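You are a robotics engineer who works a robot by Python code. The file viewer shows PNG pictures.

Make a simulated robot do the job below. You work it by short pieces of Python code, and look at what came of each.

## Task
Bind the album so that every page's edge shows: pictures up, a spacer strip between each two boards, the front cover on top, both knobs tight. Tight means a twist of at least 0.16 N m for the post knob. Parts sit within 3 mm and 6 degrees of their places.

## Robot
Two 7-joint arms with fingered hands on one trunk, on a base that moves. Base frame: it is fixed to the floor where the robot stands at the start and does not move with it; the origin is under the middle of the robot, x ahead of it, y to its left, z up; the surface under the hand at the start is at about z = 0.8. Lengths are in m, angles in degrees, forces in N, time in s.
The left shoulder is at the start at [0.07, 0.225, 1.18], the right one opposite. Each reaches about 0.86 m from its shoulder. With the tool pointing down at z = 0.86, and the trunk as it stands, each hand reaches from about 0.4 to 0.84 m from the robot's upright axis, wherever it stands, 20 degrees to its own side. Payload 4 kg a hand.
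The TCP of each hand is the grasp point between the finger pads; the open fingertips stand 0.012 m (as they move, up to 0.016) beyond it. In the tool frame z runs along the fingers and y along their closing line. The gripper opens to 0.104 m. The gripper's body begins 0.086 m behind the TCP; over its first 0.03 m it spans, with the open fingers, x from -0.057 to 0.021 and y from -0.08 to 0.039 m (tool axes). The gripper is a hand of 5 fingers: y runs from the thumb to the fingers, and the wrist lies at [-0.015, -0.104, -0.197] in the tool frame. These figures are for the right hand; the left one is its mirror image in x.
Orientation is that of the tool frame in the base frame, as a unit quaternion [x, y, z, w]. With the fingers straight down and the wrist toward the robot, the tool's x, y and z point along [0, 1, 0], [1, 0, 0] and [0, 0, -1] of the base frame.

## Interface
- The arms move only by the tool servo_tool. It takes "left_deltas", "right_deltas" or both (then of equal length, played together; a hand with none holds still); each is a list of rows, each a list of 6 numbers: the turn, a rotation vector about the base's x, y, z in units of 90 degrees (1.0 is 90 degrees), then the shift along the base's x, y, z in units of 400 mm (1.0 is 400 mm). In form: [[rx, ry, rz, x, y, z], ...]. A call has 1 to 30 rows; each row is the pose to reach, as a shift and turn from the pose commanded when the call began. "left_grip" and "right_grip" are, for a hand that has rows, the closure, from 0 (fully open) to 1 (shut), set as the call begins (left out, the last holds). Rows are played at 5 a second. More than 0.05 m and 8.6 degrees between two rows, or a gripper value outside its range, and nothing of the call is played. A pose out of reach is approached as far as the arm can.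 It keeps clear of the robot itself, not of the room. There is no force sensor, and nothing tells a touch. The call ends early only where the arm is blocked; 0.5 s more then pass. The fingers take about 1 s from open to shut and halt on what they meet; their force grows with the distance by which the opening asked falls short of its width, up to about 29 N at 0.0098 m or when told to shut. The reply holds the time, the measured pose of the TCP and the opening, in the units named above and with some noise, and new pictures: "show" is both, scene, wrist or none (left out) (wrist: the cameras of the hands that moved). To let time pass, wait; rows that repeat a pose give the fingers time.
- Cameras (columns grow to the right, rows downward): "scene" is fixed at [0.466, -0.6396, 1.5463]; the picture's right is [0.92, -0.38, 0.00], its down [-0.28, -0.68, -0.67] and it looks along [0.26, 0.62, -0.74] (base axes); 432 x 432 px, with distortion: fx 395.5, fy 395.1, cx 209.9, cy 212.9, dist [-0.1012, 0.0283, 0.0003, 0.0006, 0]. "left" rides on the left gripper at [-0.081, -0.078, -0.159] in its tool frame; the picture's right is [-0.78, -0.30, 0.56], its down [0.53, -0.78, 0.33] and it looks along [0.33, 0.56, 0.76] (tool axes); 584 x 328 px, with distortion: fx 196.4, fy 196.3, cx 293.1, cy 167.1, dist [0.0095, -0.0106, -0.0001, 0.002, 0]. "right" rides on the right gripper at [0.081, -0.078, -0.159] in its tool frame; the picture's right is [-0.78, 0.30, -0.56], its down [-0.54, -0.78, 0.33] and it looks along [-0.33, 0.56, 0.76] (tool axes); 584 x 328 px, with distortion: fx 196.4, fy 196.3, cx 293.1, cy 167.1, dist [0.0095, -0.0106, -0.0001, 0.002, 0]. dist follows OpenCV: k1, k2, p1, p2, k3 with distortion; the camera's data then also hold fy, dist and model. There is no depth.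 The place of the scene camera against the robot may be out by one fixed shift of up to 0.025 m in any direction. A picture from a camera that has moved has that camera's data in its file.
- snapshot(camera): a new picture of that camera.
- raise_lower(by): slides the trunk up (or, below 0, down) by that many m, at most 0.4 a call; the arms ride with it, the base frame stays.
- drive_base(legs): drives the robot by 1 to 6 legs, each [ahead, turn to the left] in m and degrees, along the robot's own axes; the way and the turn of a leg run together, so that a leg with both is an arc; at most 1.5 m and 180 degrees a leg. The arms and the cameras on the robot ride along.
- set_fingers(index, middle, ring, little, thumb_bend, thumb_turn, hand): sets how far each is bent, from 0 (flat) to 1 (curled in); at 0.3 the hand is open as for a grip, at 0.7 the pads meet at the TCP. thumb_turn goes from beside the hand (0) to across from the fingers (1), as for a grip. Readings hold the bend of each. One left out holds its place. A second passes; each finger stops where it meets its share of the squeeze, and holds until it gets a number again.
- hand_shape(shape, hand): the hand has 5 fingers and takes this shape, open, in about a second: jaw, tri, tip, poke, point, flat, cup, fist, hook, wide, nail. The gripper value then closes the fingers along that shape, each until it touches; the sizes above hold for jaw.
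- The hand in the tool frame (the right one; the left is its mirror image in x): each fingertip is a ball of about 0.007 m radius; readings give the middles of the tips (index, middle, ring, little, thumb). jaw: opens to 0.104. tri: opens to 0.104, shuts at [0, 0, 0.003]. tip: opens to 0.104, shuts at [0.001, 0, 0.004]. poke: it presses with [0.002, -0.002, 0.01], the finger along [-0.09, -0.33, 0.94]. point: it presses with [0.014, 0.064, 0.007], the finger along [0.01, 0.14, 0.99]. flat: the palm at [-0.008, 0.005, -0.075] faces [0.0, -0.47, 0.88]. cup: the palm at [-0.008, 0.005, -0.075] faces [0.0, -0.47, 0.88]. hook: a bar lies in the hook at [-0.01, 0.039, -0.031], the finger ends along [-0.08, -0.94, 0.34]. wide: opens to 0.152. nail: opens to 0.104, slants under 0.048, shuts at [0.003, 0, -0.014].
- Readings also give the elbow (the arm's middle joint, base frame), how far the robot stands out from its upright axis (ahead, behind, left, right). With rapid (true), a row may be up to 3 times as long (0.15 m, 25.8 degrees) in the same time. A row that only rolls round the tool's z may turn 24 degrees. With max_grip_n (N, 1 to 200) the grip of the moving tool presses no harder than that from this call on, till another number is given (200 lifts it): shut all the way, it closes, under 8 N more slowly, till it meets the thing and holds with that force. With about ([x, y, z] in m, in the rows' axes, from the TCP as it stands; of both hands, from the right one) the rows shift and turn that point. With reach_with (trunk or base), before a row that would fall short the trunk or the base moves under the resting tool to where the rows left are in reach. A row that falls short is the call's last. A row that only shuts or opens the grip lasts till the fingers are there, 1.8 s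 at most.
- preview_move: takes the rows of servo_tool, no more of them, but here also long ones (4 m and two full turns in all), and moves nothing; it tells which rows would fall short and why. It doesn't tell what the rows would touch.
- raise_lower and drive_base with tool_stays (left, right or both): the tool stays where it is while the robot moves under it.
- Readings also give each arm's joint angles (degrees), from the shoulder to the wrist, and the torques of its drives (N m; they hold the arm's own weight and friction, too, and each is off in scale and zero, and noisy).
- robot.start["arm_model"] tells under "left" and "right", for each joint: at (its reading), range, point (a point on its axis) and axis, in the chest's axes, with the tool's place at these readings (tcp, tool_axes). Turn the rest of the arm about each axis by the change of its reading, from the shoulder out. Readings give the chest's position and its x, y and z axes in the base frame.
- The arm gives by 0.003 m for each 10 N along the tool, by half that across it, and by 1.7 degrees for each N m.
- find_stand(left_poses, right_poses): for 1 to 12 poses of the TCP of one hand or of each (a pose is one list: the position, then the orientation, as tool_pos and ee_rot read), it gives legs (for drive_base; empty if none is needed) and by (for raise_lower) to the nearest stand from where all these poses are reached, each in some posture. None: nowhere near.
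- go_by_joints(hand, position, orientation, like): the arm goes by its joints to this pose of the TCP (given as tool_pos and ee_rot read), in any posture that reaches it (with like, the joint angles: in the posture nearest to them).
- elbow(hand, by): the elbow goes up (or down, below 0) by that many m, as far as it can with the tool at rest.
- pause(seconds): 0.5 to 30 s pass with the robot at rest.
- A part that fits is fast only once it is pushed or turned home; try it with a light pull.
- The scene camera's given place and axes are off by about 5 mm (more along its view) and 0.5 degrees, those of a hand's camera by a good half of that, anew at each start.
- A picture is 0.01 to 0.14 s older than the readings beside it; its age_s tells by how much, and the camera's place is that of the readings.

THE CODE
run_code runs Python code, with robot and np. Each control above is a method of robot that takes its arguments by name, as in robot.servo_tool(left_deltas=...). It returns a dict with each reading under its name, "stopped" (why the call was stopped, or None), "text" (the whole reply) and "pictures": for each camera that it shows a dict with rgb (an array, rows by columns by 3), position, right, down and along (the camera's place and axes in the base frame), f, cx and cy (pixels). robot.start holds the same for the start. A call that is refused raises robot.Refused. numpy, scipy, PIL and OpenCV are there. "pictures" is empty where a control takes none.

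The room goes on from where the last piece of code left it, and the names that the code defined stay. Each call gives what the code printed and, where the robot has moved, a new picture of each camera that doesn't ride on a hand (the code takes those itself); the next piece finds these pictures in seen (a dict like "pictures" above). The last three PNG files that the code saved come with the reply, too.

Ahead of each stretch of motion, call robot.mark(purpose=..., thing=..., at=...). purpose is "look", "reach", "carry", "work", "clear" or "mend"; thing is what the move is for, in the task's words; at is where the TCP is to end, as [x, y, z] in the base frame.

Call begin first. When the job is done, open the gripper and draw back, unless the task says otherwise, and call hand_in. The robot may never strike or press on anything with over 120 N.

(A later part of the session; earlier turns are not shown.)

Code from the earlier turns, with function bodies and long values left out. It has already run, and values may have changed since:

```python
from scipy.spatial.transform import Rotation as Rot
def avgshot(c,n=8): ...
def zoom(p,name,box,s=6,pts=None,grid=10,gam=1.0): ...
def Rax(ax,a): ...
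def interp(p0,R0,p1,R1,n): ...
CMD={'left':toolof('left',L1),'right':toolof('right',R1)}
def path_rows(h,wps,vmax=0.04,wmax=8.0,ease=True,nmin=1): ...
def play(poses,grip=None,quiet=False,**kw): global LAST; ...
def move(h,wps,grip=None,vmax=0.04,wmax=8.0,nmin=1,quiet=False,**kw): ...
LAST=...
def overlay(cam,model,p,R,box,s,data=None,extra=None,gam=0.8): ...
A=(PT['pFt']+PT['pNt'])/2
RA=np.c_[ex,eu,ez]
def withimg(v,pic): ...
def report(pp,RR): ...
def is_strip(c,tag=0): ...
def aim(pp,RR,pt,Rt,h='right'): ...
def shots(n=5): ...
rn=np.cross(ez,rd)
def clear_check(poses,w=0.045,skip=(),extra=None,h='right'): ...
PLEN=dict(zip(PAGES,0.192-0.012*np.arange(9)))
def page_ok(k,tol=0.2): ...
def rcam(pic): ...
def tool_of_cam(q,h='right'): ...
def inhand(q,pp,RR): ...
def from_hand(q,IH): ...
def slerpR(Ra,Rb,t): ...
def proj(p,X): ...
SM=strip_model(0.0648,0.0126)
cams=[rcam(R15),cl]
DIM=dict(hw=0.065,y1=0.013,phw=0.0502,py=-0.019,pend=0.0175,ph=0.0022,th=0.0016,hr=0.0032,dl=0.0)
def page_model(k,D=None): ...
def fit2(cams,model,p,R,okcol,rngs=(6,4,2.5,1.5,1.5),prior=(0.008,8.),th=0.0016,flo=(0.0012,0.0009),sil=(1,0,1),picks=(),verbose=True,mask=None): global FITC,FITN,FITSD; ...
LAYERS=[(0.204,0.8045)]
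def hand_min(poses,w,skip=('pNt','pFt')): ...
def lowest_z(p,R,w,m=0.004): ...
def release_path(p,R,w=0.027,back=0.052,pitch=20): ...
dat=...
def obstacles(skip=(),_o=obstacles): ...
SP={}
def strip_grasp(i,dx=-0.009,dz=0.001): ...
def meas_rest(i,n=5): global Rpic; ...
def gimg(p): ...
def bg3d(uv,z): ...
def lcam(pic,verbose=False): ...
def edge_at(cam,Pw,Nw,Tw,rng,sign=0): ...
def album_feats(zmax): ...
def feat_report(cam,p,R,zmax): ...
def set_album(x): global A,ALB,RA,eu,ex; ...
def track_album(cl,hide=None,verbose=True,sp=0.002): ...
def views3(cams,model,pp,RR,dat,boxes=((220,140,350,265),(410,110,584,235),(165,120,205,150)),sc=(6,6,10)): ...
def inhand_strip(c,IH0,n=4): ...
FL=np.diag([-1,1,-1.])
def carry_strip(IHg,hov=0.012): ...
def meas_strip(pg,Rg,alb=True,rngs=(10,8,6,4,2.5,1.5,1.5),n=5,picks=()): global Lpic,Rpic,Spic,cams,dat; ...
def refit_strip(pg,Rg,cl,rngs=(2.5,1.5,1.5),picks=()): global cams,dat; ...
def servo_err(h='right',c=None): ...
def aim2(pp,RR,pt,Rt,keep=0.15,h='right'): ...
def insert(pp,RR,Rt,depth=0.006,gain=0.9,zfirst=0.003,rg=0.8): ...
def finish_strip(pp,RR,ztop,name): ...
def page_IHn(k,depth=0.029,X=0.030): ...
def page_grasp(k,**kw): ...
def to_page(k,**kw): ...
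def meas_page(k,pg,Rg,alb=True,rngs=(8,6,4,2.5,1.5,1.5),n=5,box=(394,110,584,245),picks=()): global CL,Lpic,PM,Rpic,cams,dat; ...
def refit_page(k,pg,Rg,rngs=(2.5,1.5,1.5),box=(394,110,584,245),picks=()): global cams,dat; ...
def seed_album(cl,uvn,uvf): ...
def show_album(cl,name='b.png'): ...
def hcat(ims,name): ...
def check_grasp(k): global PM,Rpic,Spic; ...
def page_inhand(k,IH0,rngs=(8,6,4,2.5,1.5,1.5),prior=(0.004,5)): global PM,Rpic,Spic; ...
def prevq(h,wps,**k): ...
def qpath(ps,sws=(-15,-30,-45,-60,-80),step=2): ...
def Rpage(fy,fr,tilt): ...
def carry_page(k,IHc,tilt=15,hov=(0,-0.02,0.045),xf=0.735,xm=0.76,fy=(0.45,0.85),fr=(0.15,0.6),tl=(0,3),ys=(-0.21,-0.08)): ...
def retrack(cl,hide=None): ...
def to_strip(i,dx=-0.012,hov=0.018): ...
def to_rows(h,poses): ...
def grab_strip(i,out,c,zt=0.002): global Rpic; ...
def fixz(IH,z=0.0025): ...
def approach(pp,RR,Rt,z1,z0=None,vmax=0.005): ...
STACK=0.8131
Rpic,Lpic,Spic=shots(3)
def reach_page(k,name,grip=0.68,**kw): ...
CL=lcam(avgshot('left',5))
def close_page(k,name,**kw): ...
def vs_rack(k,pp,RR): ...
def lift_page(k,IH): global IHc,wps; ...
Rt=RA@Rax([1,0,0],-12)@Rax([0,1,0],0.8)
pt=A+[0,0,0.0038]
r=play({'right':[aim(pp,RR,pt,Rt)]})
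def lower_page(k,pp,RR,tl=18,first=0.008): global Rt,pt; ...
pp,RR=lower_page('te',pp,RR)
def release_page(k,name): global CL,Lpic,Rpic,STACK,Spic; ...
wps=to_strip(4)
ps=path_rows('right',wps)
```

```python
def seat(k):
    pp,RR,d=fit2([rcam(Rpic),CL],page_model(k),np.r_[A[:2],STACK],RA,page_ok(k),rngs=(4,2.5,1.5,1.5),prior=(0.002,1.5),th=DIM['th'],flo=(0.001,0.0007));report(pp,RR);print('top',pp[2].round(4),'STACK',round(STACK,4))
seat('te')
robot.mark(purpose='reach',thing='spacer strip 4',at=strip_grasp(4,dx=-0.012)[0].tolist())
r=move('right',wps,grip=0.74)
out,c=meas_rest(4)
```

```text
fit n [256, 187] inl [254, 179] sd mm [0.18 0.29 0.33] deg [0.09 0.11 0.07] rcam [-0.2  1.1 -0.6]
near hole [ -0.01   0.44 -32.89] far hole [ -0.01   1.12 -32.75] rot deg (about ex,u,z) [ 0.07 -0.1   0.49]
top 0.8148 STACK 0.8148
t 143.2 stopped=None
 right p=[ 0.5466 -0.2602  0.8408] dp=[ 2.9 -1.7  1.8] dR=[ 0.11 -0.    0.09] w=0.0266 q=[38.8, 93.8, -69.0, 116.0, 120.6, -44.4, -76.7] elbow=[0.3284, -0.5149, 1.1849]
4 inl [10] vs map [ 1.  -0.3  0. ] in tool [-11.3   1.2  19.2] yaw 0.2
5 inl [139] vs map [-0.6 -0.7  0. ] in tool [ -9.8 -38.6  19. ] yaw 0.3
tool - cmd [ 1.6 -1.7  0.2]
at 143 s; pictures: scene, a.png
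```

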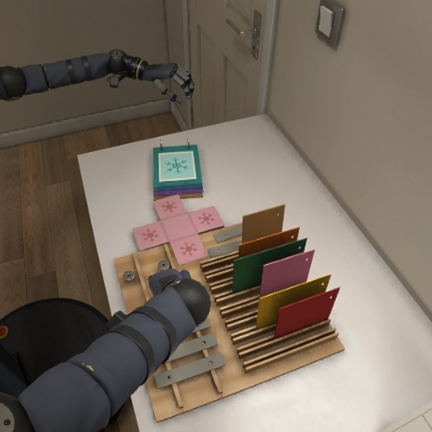

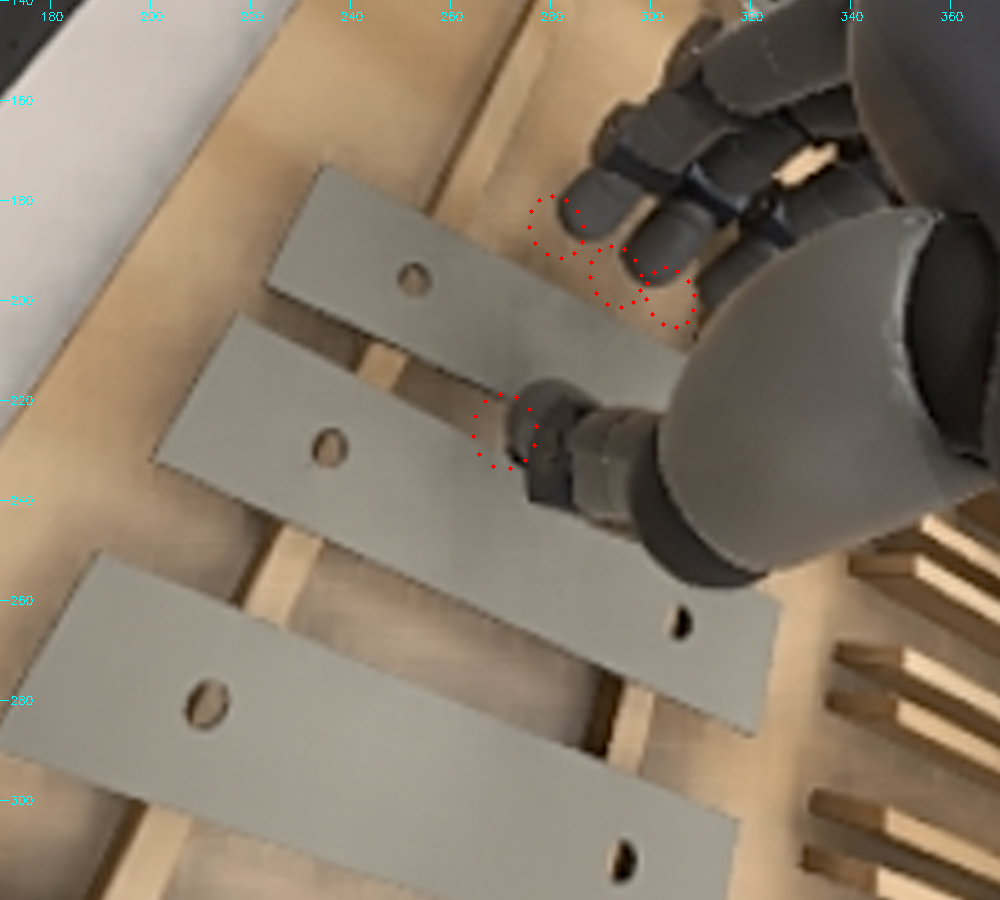

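```python
def meas_rest(i,n=5,new=True):
    global Rpic
    if new: Rpic=avgshot('right',n)
    c=rcam(Rpic);tips=np.array(LAST['right_fingertips']);out={};pts=[]
    for j in(i,i+1):
        if j in SP:
            best=None
            for dy in(0,-0.003,-0.006):
                pp,RR,d=fit2([c],SM,SP[j][0]+dy*rn,SP[j][1],is_strip,rngs=(6,4,2.5,1.5,1.5),prior=(0.003,1.5),th=0.002,flo=(1e-5,1e-6),verbose=False)
                if best is None or FITN[0]>best[0]: best=(FITN[0],pp,RR)
            n_,pp,RR=best
            v=pp-c['position'];pp=c['position']+v*(SP[j][0][2]-c['position'][2])/v[2]
            out[j]=(pp,RR);ih=inhand(c,pp,RR);print(j,'inl',n_,'vs map',((pp-SP[j][0])*1000).round(1),'in tool',(ih[0]*1000).round(1),'yaw %.1f'%np.degrees(np.arctan2(-ih[1][1,0],-ih[1][0,0])))
            pts.append(pp+SM[0]@RR.T)
    tp,tR=tool_of_cam(c);print('tool - cmd',((tp-CMD['right'][0])*1000).round(1))
    land=tp+tips@tR.T;land[:,2]=SP[i][0][2]
    ring=np.vstack([q+0.0068*np.c_[np.cos(np.arange(12)*np.pi/6),np.sin(np.arange(12)*np.pi/6),np.zeros(12)] for q in land[[0,1,2,4]]]+pts)
    zoom(Rpic,'a.png',(170,140,370,320),5,pts=proj(c,ring),gam=.8,grid=20)
    return out,c
out,c=meas_rest(4,new=False)
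```

```text
4 inl 75 vs map [ 0.4 -4.   0. ] in tool [-10.8  -2.5  19.2] yaw -2.4
5 inl 139 vs map [-0.6 -0.7  0. ] in tool [ -9.8 -38.6  19. ] yaw 0.3
tool - cmd [ 1.6 -1.7  0.2]
at 143 s; pictures: a.png
```

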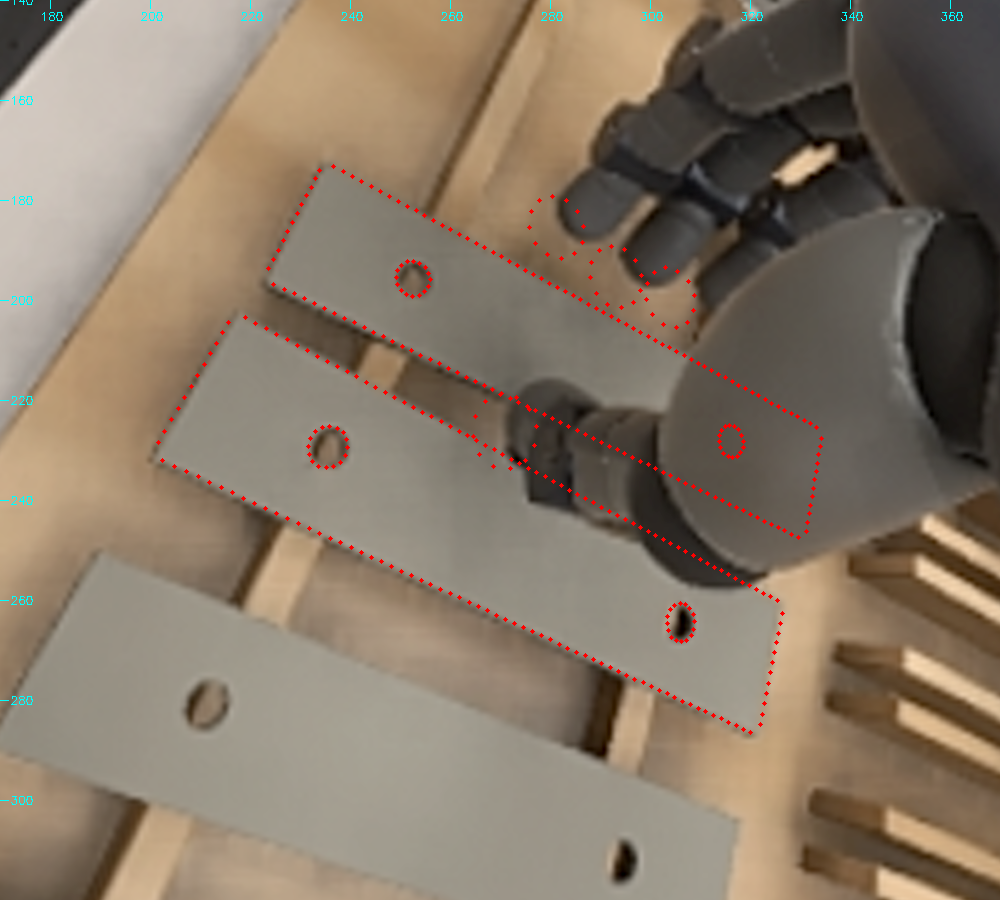

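```python
def grab_strip(i,out,c,zt=0.002):
    global Rpic
    ih=inhand(c,*out[i]);p,R=CMD['right'];th=LAST['right_fingertips'][4][1];gw=0.02
    edge=lambda ih,s:ih[0][1]+s*0.0125-ih[0][0]*ih[1][1,0]/ih[1][0,0]
    if i+1 in out:
        e0,e1=edge(ih,-1),edge(inhand(c,*out[i+1]),1);gw=e0-e1;dy=max((e0+e1)/2,e0-0.009)-th
    else: dy=edge(ih,-1)-0.009-th
    print('gap %.1f shift y %.1f'%(gw*1000,dy*1000))
    if gw<0.0135:
        h=np.sqrt(0.007**2-(gw/2)**2);s=0.0145-gw
        a=p+R@[0,dy,ih[0][2]-0.0025-h];b=a+R@[0,s,0.0005];e=p+R@[0,dy+s*0.6,ih[0][2]-zt]
        play({'right':interp(p,R,a,R,2)+[(b,R),(e,R)]},quiet=True)
    else: move('right',[(p+R@[0,dy,ih[0][2]-zt],R)],vmax=0.012,quiet=True)
    Rpic=avgshot('right',3);c=rcam(Rpic)
    pp,RR,d=fit2([c],SM,out[i][0]+rn*max(0,0.0145-gw),out[i][1],is_strip,rngs=(8,6,4,2.5,1.5,1.5),prior=(0.003,1.5),th=0.002,flo=(1e-5,1e-6),verbose=False)
    v=pp-c['position'];pp=c['position']+v*(0.8201-c['position'][2])/v[2];i2=inhand(c,pp,RR);print('before closing: inl',FITN,(i2[0]*1000).round(1),LAST['right_fingertips'])
    a_=overlay(c,SM,pp,RR,(170,140,370,320),5)
    if abs(i2[0][2]-zt)>0.0025: hcat([a_],'a.png');print('NOT closed');return None
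    robot.mark(purpose='carry',thing='spacer strip %d'%i,at=A.tolist())
    r=play({'right':[CMD['right']]},{'right':1.0},max_grip_n=8);print(r['right_fingertips'])
    Rpic=avgshot('right',4);c=rcam(Rpic)
    IHg=(np.array([i2[0][0],-0.001,0.0025]),FL@Rot.from_rotvec(np.radians([0,1,-5])).as_matrix())
    IH=inhand_strip(c,IHg);print('in hand',(IH[0]*1000).round(1),np.degrees(Rot.from_matrix(FL.T@IH[1]).as_rotvec()).round(1))
    hcat([a_,overlay(c,SM,*from_hand(c,IH),(170,140,370,320),5)],'a.png')
    IH=fixz(IH);return IH[0],IH[1]@Rax([0,1,0],2.0)
IHg=grab_strip(4,out,c)
```

```text
gap 10.6 shift y 1.0
before closing: inl [90] [-11.8  -0.2   0.4] [[0.0057, 0.0217, 0.004], [-0.0115, 0.0192, 0.0041], [-0.0262, 0.0221, 0.0005], [-0.0426, 0.023, -0.0121], [0.0003, -0.0218, 0.0034]]
t 145.5 stopped=None
 right p=[ 0.5448 -0.2562  0.8222] dp=[ 1.  -1.1  0.3] dR=[ 0.12  0.11 -0.03] w=0.0213 q=[37.4, 91.9, -70.1, 115.1, 119.1, -42.1, -76.9] elbow=[0.3358, -0.5149, 1.1791]
[[0.0061, 0.0175, 0.0047], [-0.0112, 0.0172, 0.0046], [-0.0281, 0.015, 0.0003], [-0.0435, 0.0135, -0.0121], [0.0017, -0.0191, 0.0026]]
fit n [98] inl [83] sd mm [0.39 0.5  0.96] deg [1.52 0.97 0.51] rcam [-0. -0. -0.]
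in hand [-14.    0.3   5.1] [ 0.9 -2.3 -6.3]
at 146 s; pictures: scene, a.png
```

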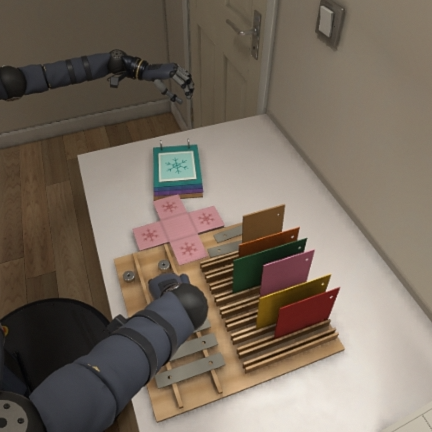

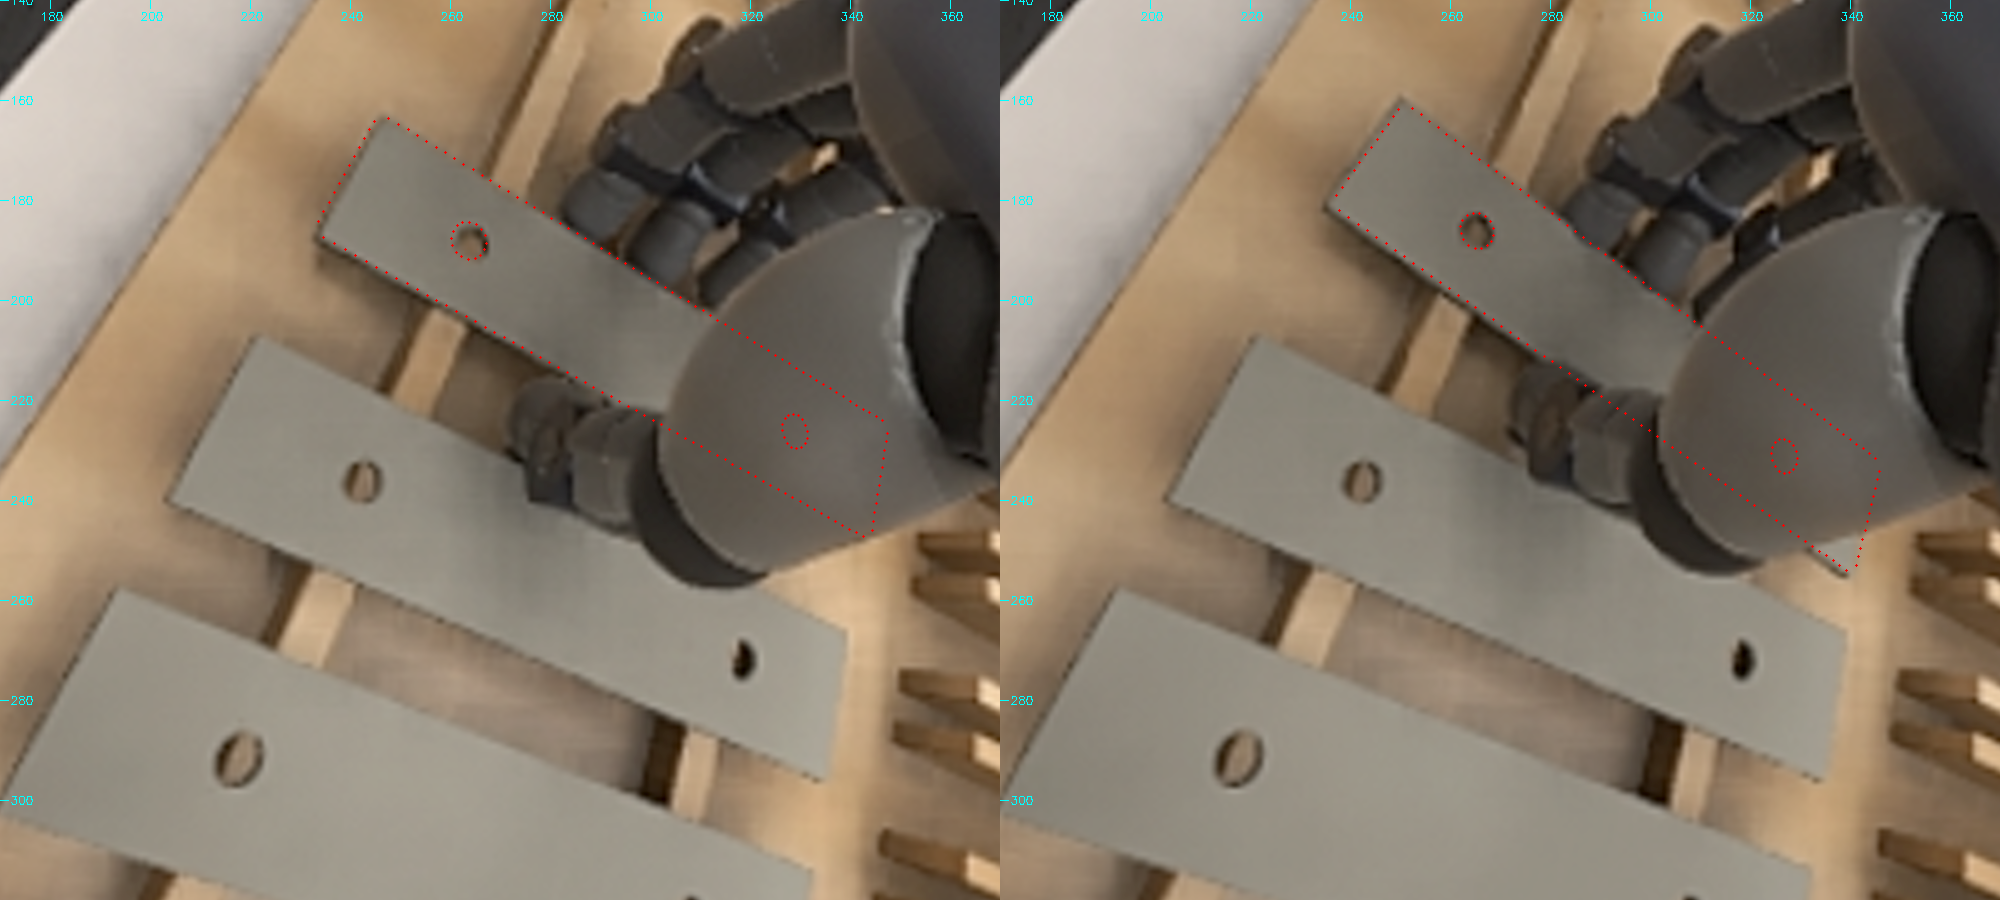

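```python
def bring_strip(IHg,hov=0.013):
    IHg=(IHg[0],FL@Rot.from_rotvec(np.radians([-1.5,1.3,-5.0])).as_matrix())
    ps=carry_strip(IHg,hov=hov)
    r=robot.preview_move(right_deltas=to_rows('right',ps));print(len(ps),r['text'].split('\n')[0])
    if 'short' in r['text']: return
    r=play({'right':ps})
    return meas_strip(A+[0,0,hov],RA,alb=False)
pp,RR=bring_strip(IHg)
```

```text
clear {'strips': (0.036, 0), 'pNt': (0.024, 13), 'pFt': (0.023, 14), 'layer2': (0.038, 14), 'layer3': (0.034, 14)}
18 every row is in reach
t 149.6 stopped=None
 right p=[0.7241 0.2474 0.8626] dp=[-0.8  1.3 -0.2] dR=[-0.01  0.25  0.18] w=0.0208 q=[66.6, 3.7, -70.9, 60.3, 71.0, -55.1, -17.7] elbow=[0.5603, -0.134, 1.0542]
fit n [95, 87, 49] inl [66, 74, 25] sd mm [0.24 0.46 0.39] deg [0.5  0.3  0.23] rcam [-0.   0.5  0.2]
near hole [-1.07 -0.26 13.62] far hole [-1.17  2.86 11.38] rot deg (about ex,u,z) [-0.62  1.59  2.24]
at 150 s; pictures: scene, a.png
```

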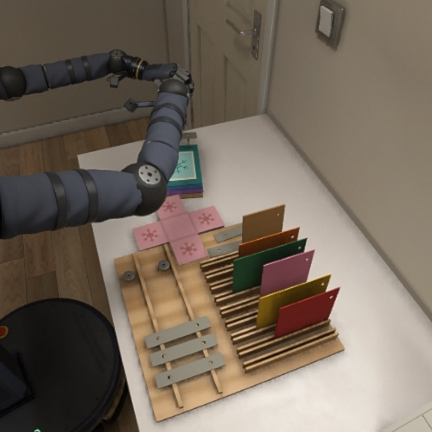

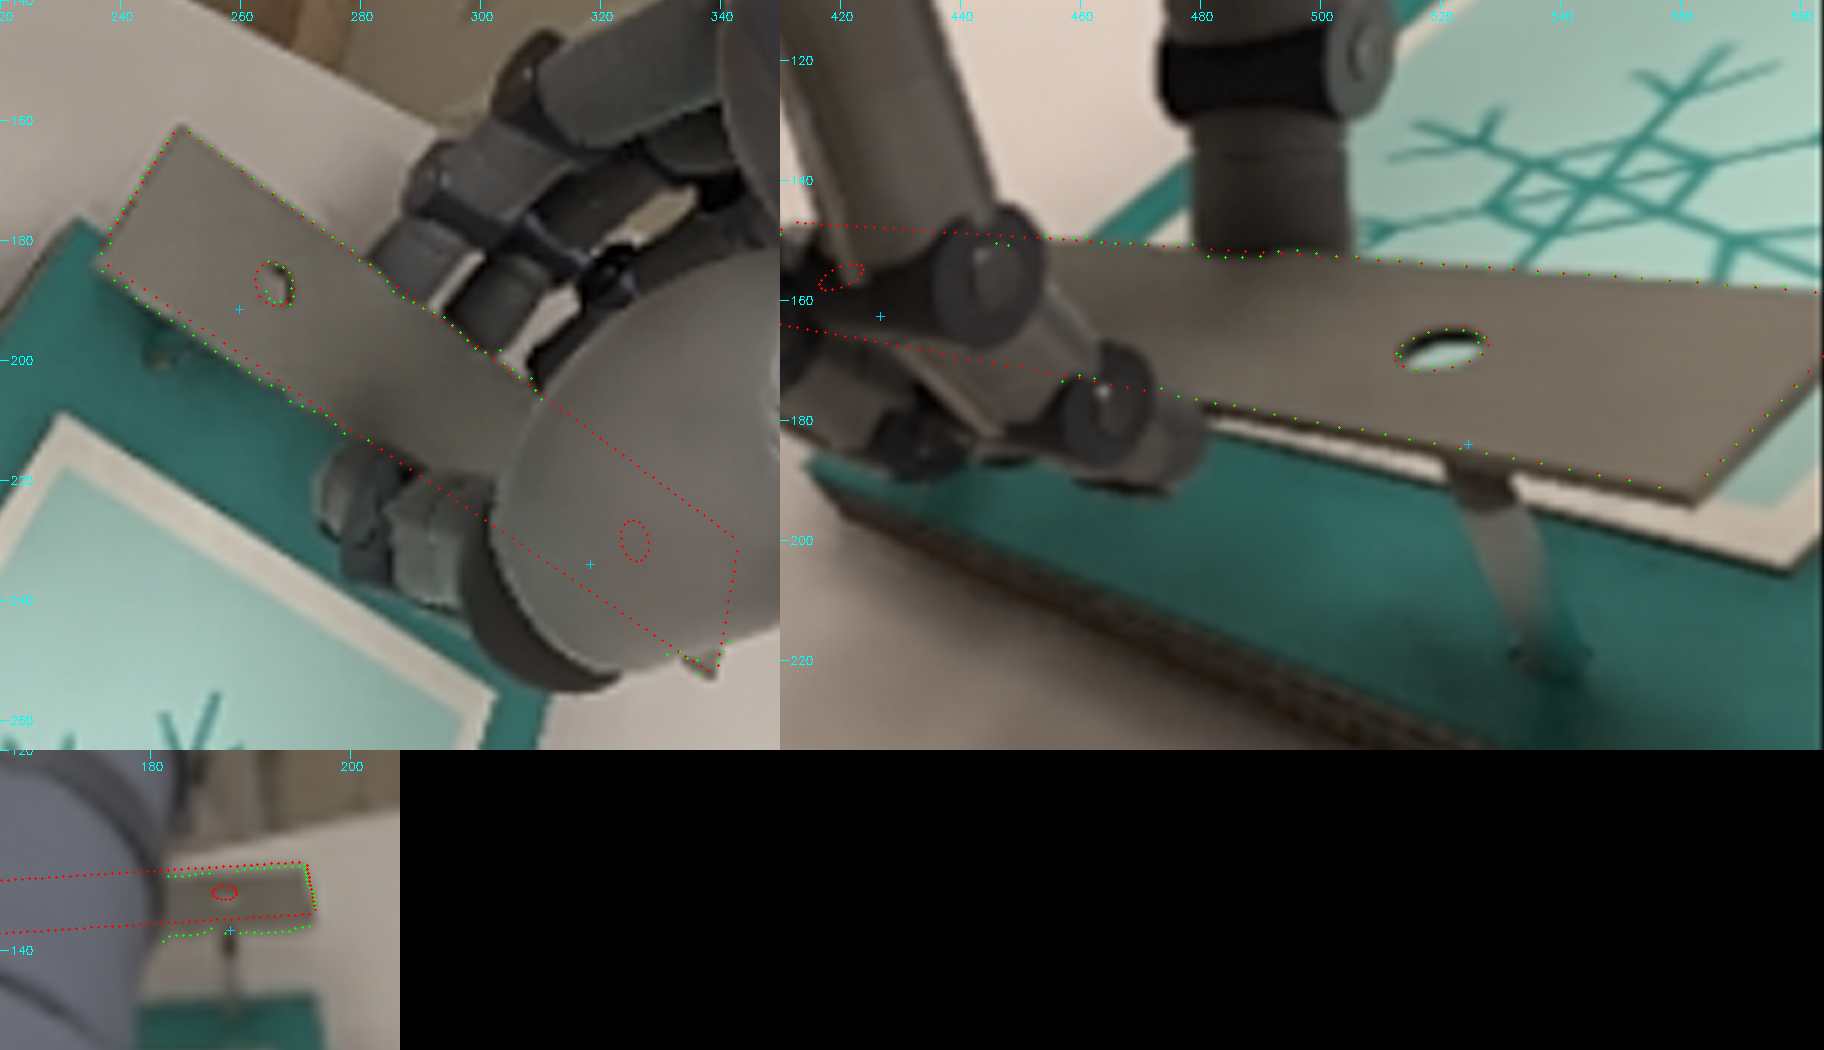

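```python
r=approach(pp,RR,slerpR(RR,RA,0.8),0.0042)
pp,RR=meas_strip(A+[0,0,.0042],RA,alb=False,rngs=(6,4,2.5,1.5,1.5))
```

```text
t 150.7 stopped=None
 right p=[0.726  0.2451 0.8542] dp=[ 0.4  0.2 -0.1] dR=[0.21 0.09 0.35] w=0.0208 q=[65.6, 4.6, -71.8, 61.9, 68.0, -53.2, -14.9] elbow=[0.5569, -0.1363, 1.049]
fit n [81, 87, 32] inl [43, 67, 8] sd mm [0.26 0.42 0.39] deg [0.61 0.29 0.19] rcam [0.7 0.  0.1]
near hole [ 2.51 -2.08  3.22] far hole [2.3  2.38 6.84] rot deg (about ex,u,z) [-1.16 -2.63  3.17]
at 151 s; pictures: scene, a.png
```

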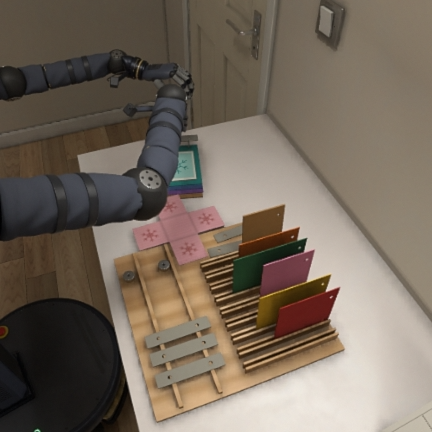

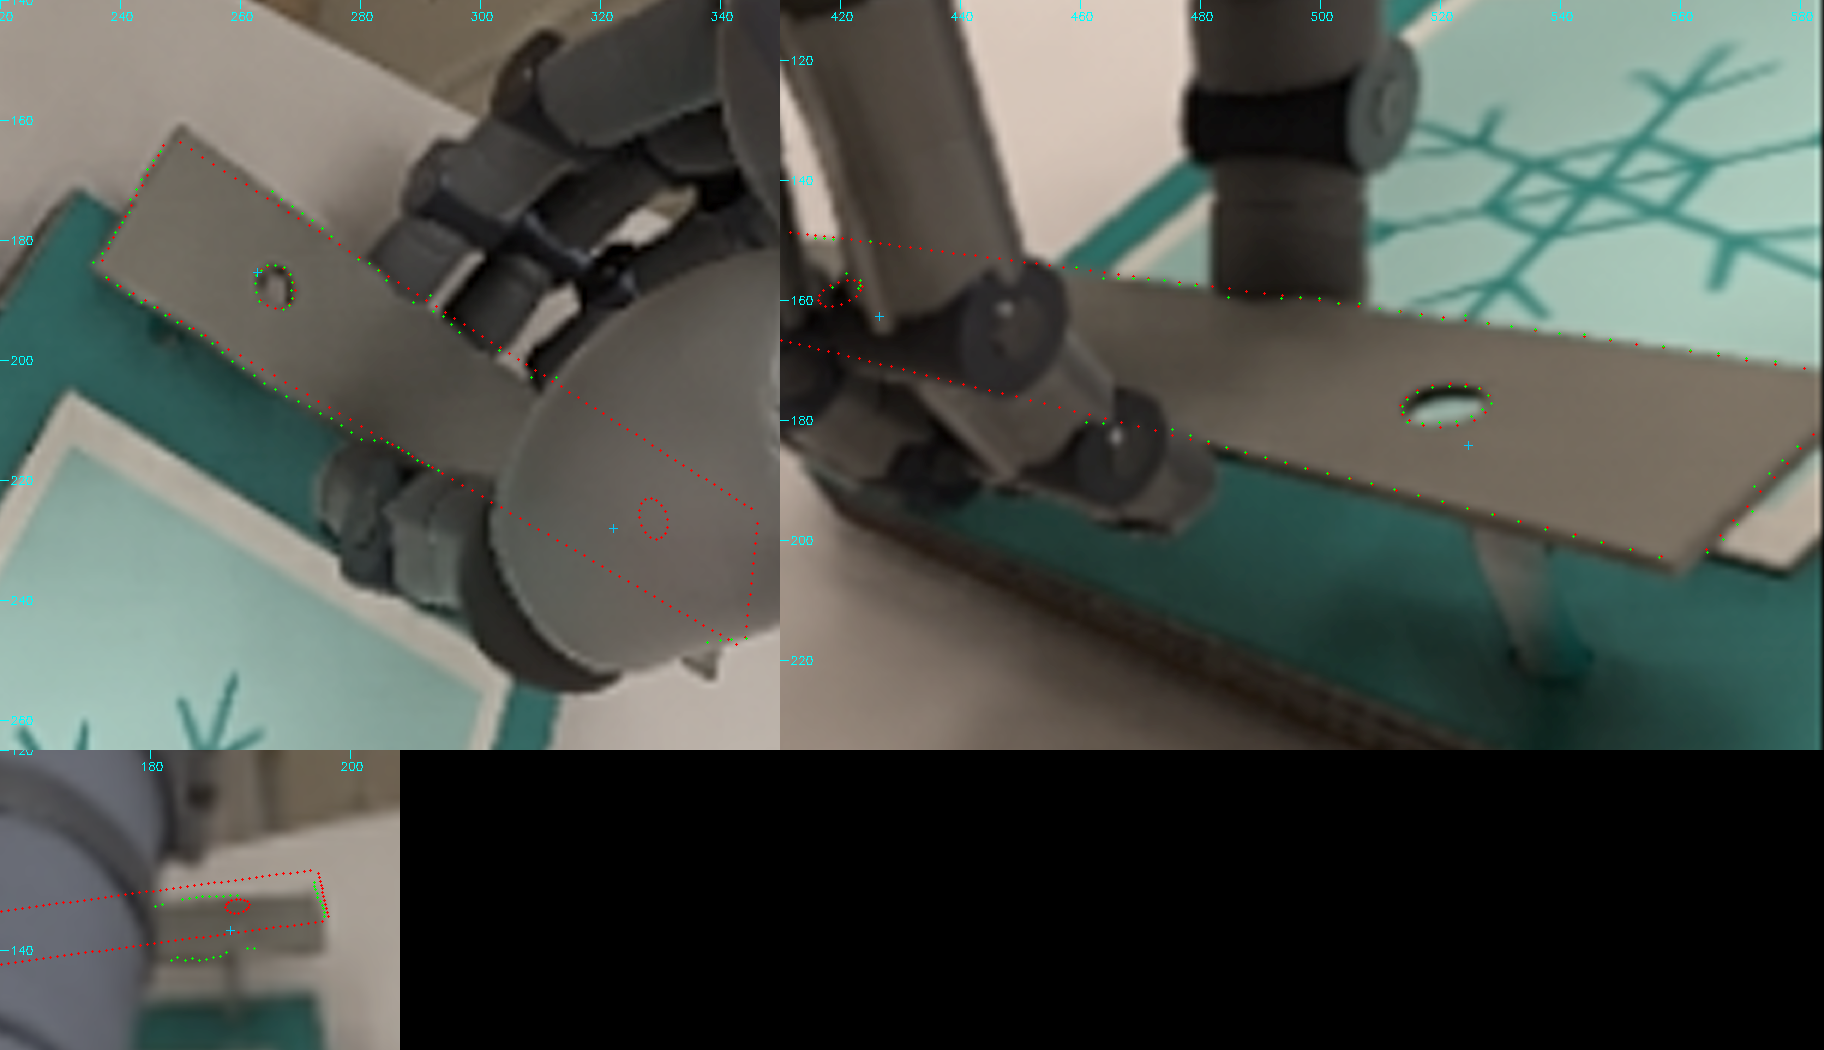

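```python
def refit_strip(pg,Rg,cl,rngs=(2.5,1.5,1.5),picks=()):
    global cams,dat
    best=None;C=[rcam(Rpic),cl,withimg('S',Spic)]
    starts=[(pg,Rg,rngs),(pg,Rg,(2.5,1.5,1.5))]+[(pg+RA@np.array(d)/1000,Rg,(3,2,1.5,1.5)) for d in((1.5,-1.5,0),(-1.5,1.5,0),(1.5,1.5,0),(-1.5,-1.5,0))]
    for p0,R0,rg in starts:
        pp,RR,d=fit2(C,SM,p0,R0,is_strip,rngs=rg,th=0.002,flo=(0.0012,0.0007),picks=picks,verbose=False,prior=(0.004,3.))
        if best is None or sum(FITN)>best[0]: best=(sum(FITN),pp,RR)
    pp,RR,dat=fit2(C,SM,best[1],best[2],is_strip,rngs=(1.5,1.5),th=0.002,flo=(0.0012,0.0007),picks=picks);cams=FITC;report(pp,RR)
    views3(cams,SM,pp,RR,dat);return pp,RR
pp,RR=refit_strip(A+[0,0,.0042],RA,lcam(Lpic))
```

```text
fit n [95, 85, 59] inl [67, 76, 57] sd mm [0.23 0.42 0.38] deg [0.56 0.31 0.23] rcam [ 0.7 -0.2  0.5]
near hole [ 2.31 -1.89  3.46] far hole [ 2.31 -0.74  3.38] rot deg (about ex,u,z) [-0.3   0.06  0.82]
at 151 s; pictures: a.png
```

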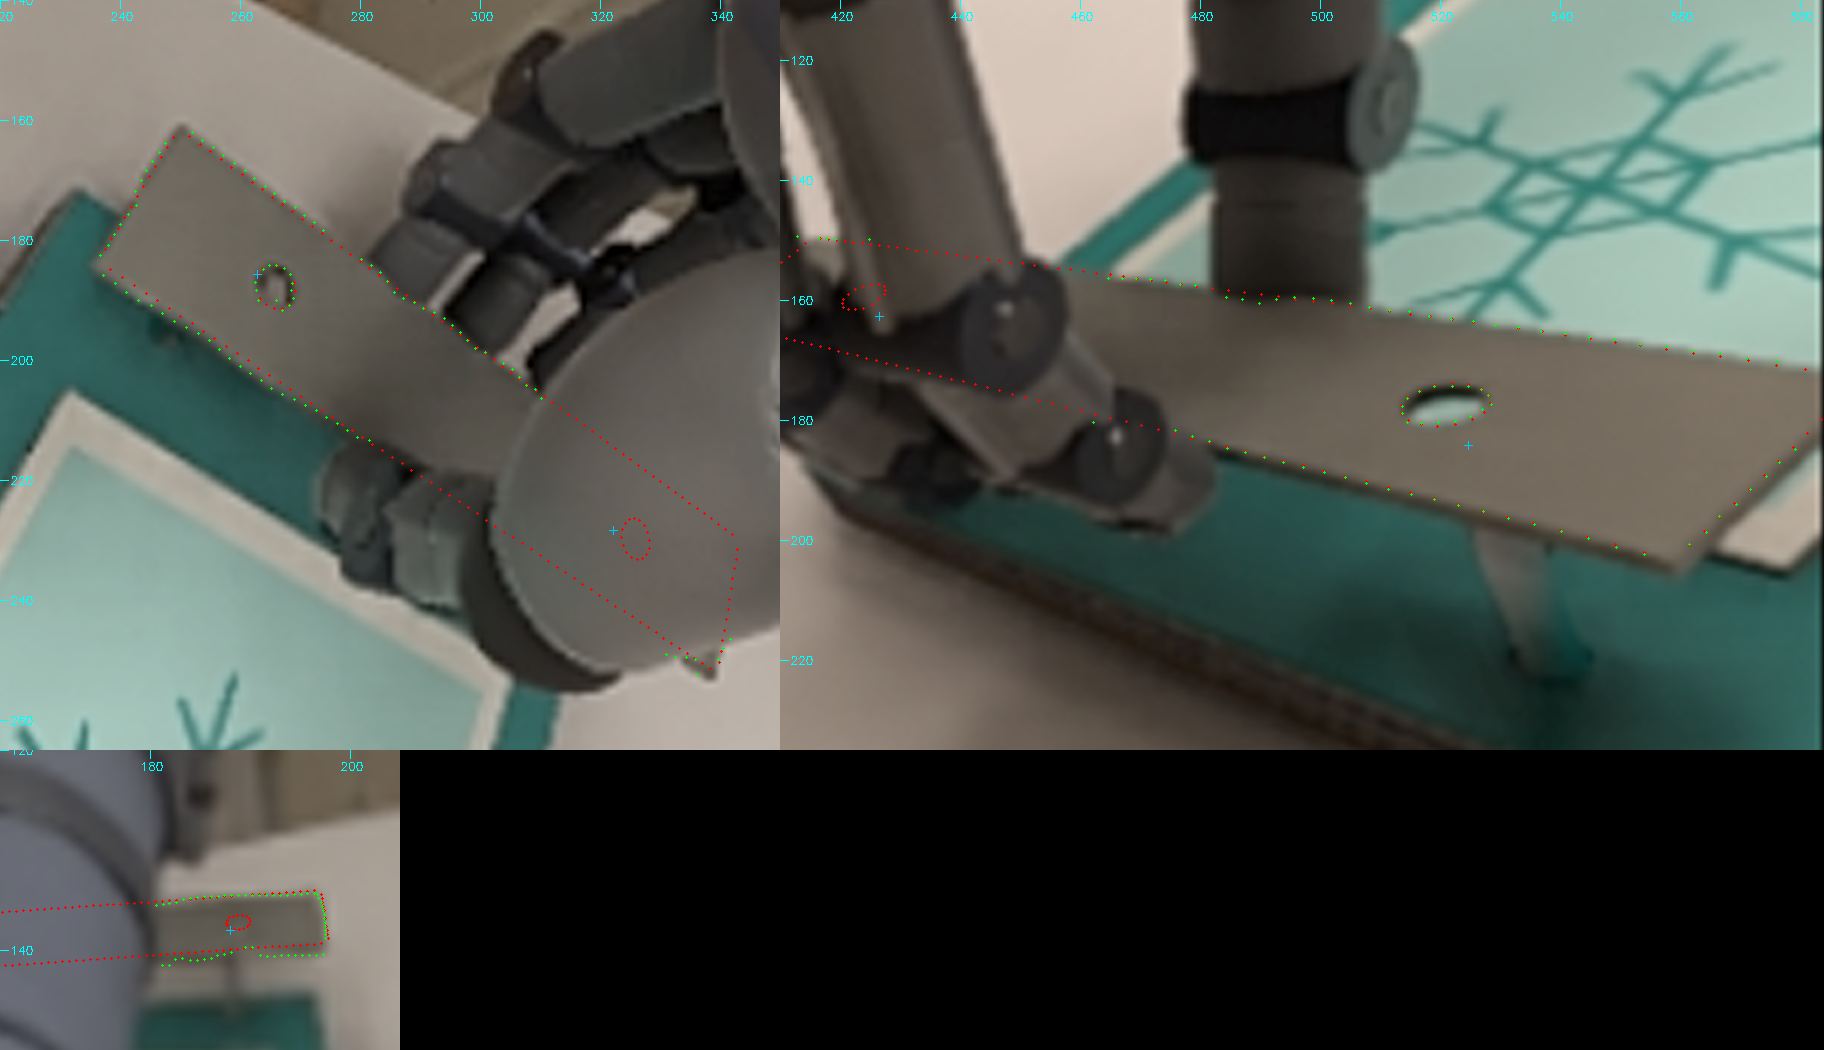

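```python
pt=np.r_[(pp+(A-pp)*0.8)[:2],A[2]+0.0035];Rt=slerpR(RR,RA,0.8)
r=play({'right':[aim(pp,RR,pt,Rt)]})
pp,RR=meas_strip(pt,Rt,alb=False,rngs=(4,2.5,1.5,1.5))
```

```text
t 151.3 stopped=None
 right p=[0.7248 0.2479 0.8545] dp=[0.6 1.3 0.2] dR=[-0.1   0.23 -0.03] w=0.0208 q=[65.6, 4.6, -72.0, 62.7, 66.7, -53.1, -12.7] elbow=[0.5569, -0.1363, 1.049]
fit n [93, 83, 57] inl [69, 71, 50] sd mm [0.24 0.43 0.38] deg [0.56 0.31 0.24] rcam [-0.4 -0.4  0.3]
near hole [ 0.43 -0.47  4.23] far hole [ 0.43 -0.83  3.86] rot deg (about ex,u,z) [-0.56  0.27 -0.26]
at 151 s; pictures: scene, a.png
```

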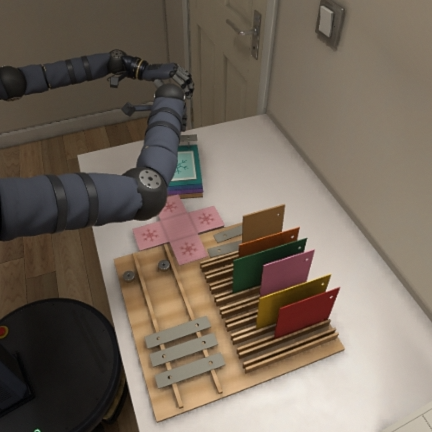

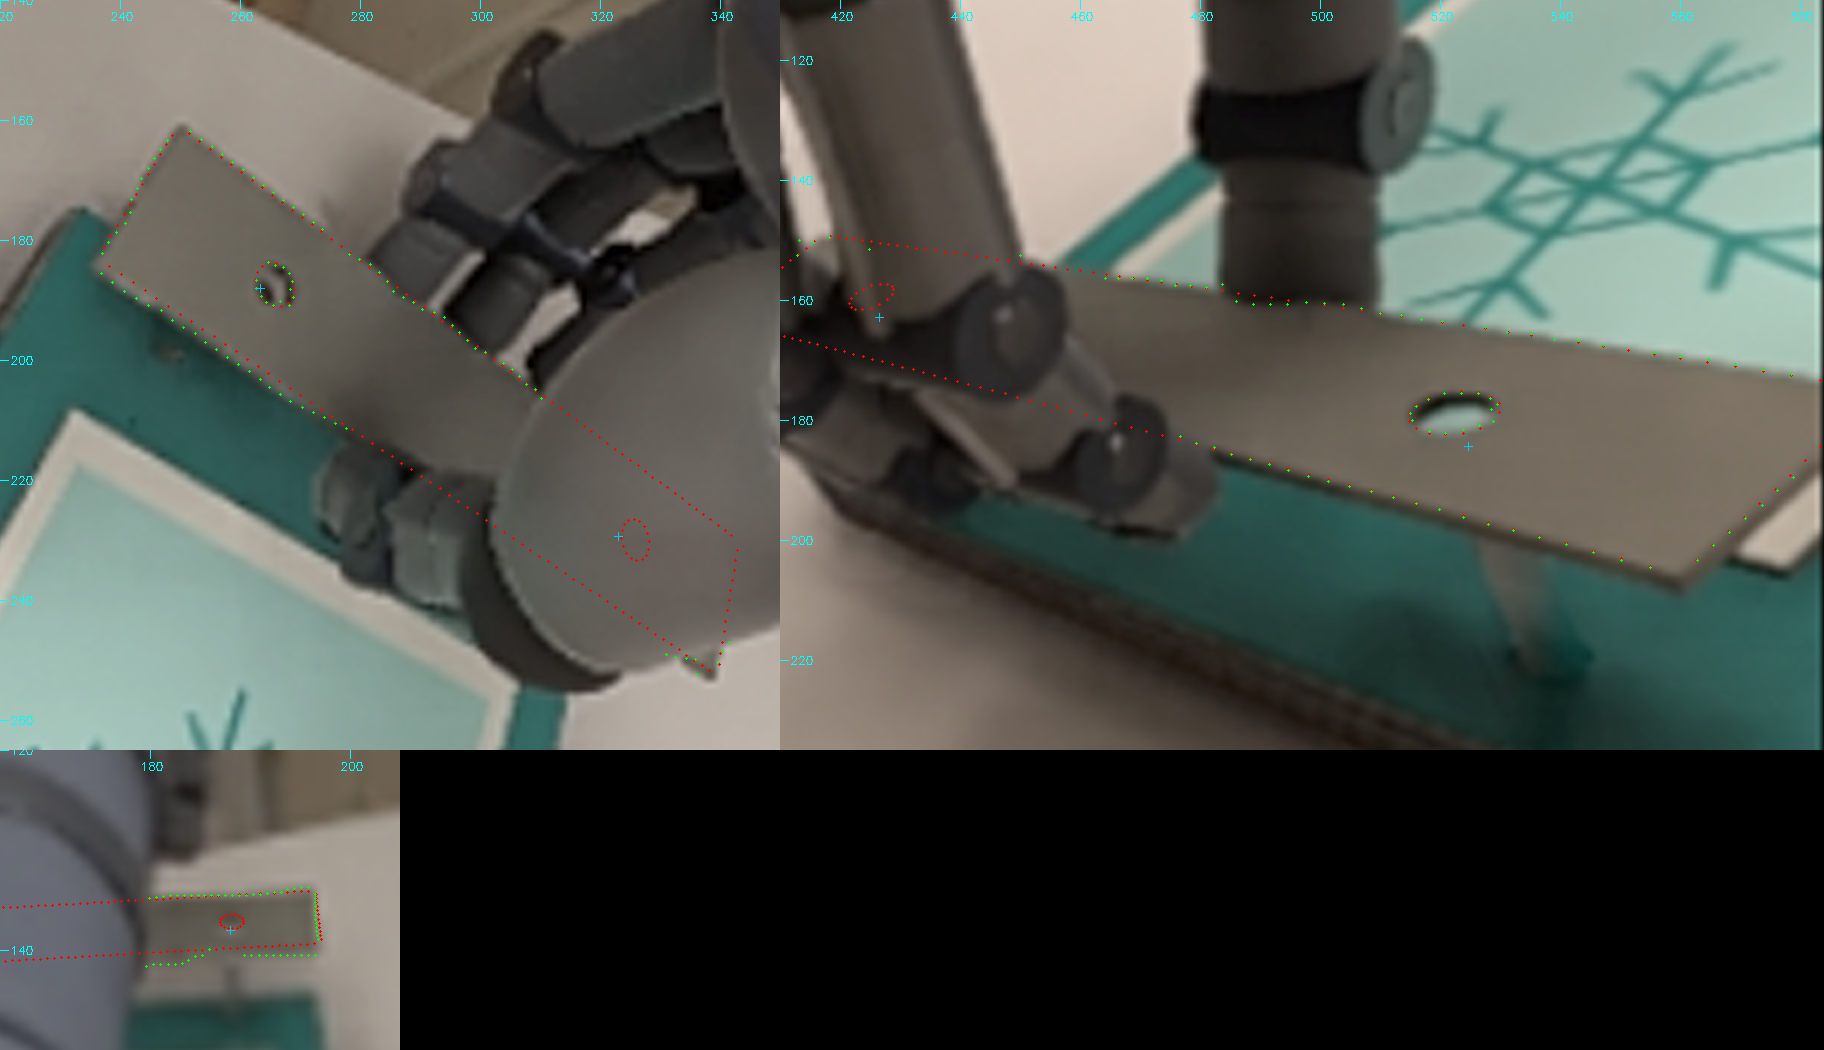

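```python
def sink(pp,RR,Rt=None,depth=0.005,gain=0.8,rg=0.6):
    Rm=slerpR(RR,RA if Rt is None else Rt,rg);pt=pp+(A-pp)*[gain,gain,0];pt[2]=min(pp[2],A[2]+0.003)
    a=aim(pp,RR,pt,Rm);b=(a[0]-[0,0,pt[2]-(A[2]-depth)],a[1])
    return play({'right':[a]+interp(*a,*b,3)})
r=sink(pp,RR)
pp,RR=meas_strip(A+[0,0,-.005],RA,alb=False,rngs=(4,2.5,1.5,1.5))
```

```text
t 152.4 stopped=None
 right p=[0.7247 0.2467 0.843 ] dp=[ 0.7 -0.5 -2.3] dR=[ 0.02 -0.14 -0.31] w=0.0210 q=[64.5, 4.6, -72.4, 62.7, 65.6, -51.7, -12.9] elbow=[0.554, -0.1357, 1.0461]
fit n [94, 86, 45] inl [69, 71, 38] sd mm [0.24 0.4  0.4 ] deg [0.59 0.27 0.19] rcam [-0.3 -0.4  0.5]
near hole [-0.2  -0.31 -6.  ] far hole [-0.2  -0.65 -6.37] rot deg (about ex,u,z) [-0.62  0.26 -0.24]
at 152 s; pictures: scene, a.png
```

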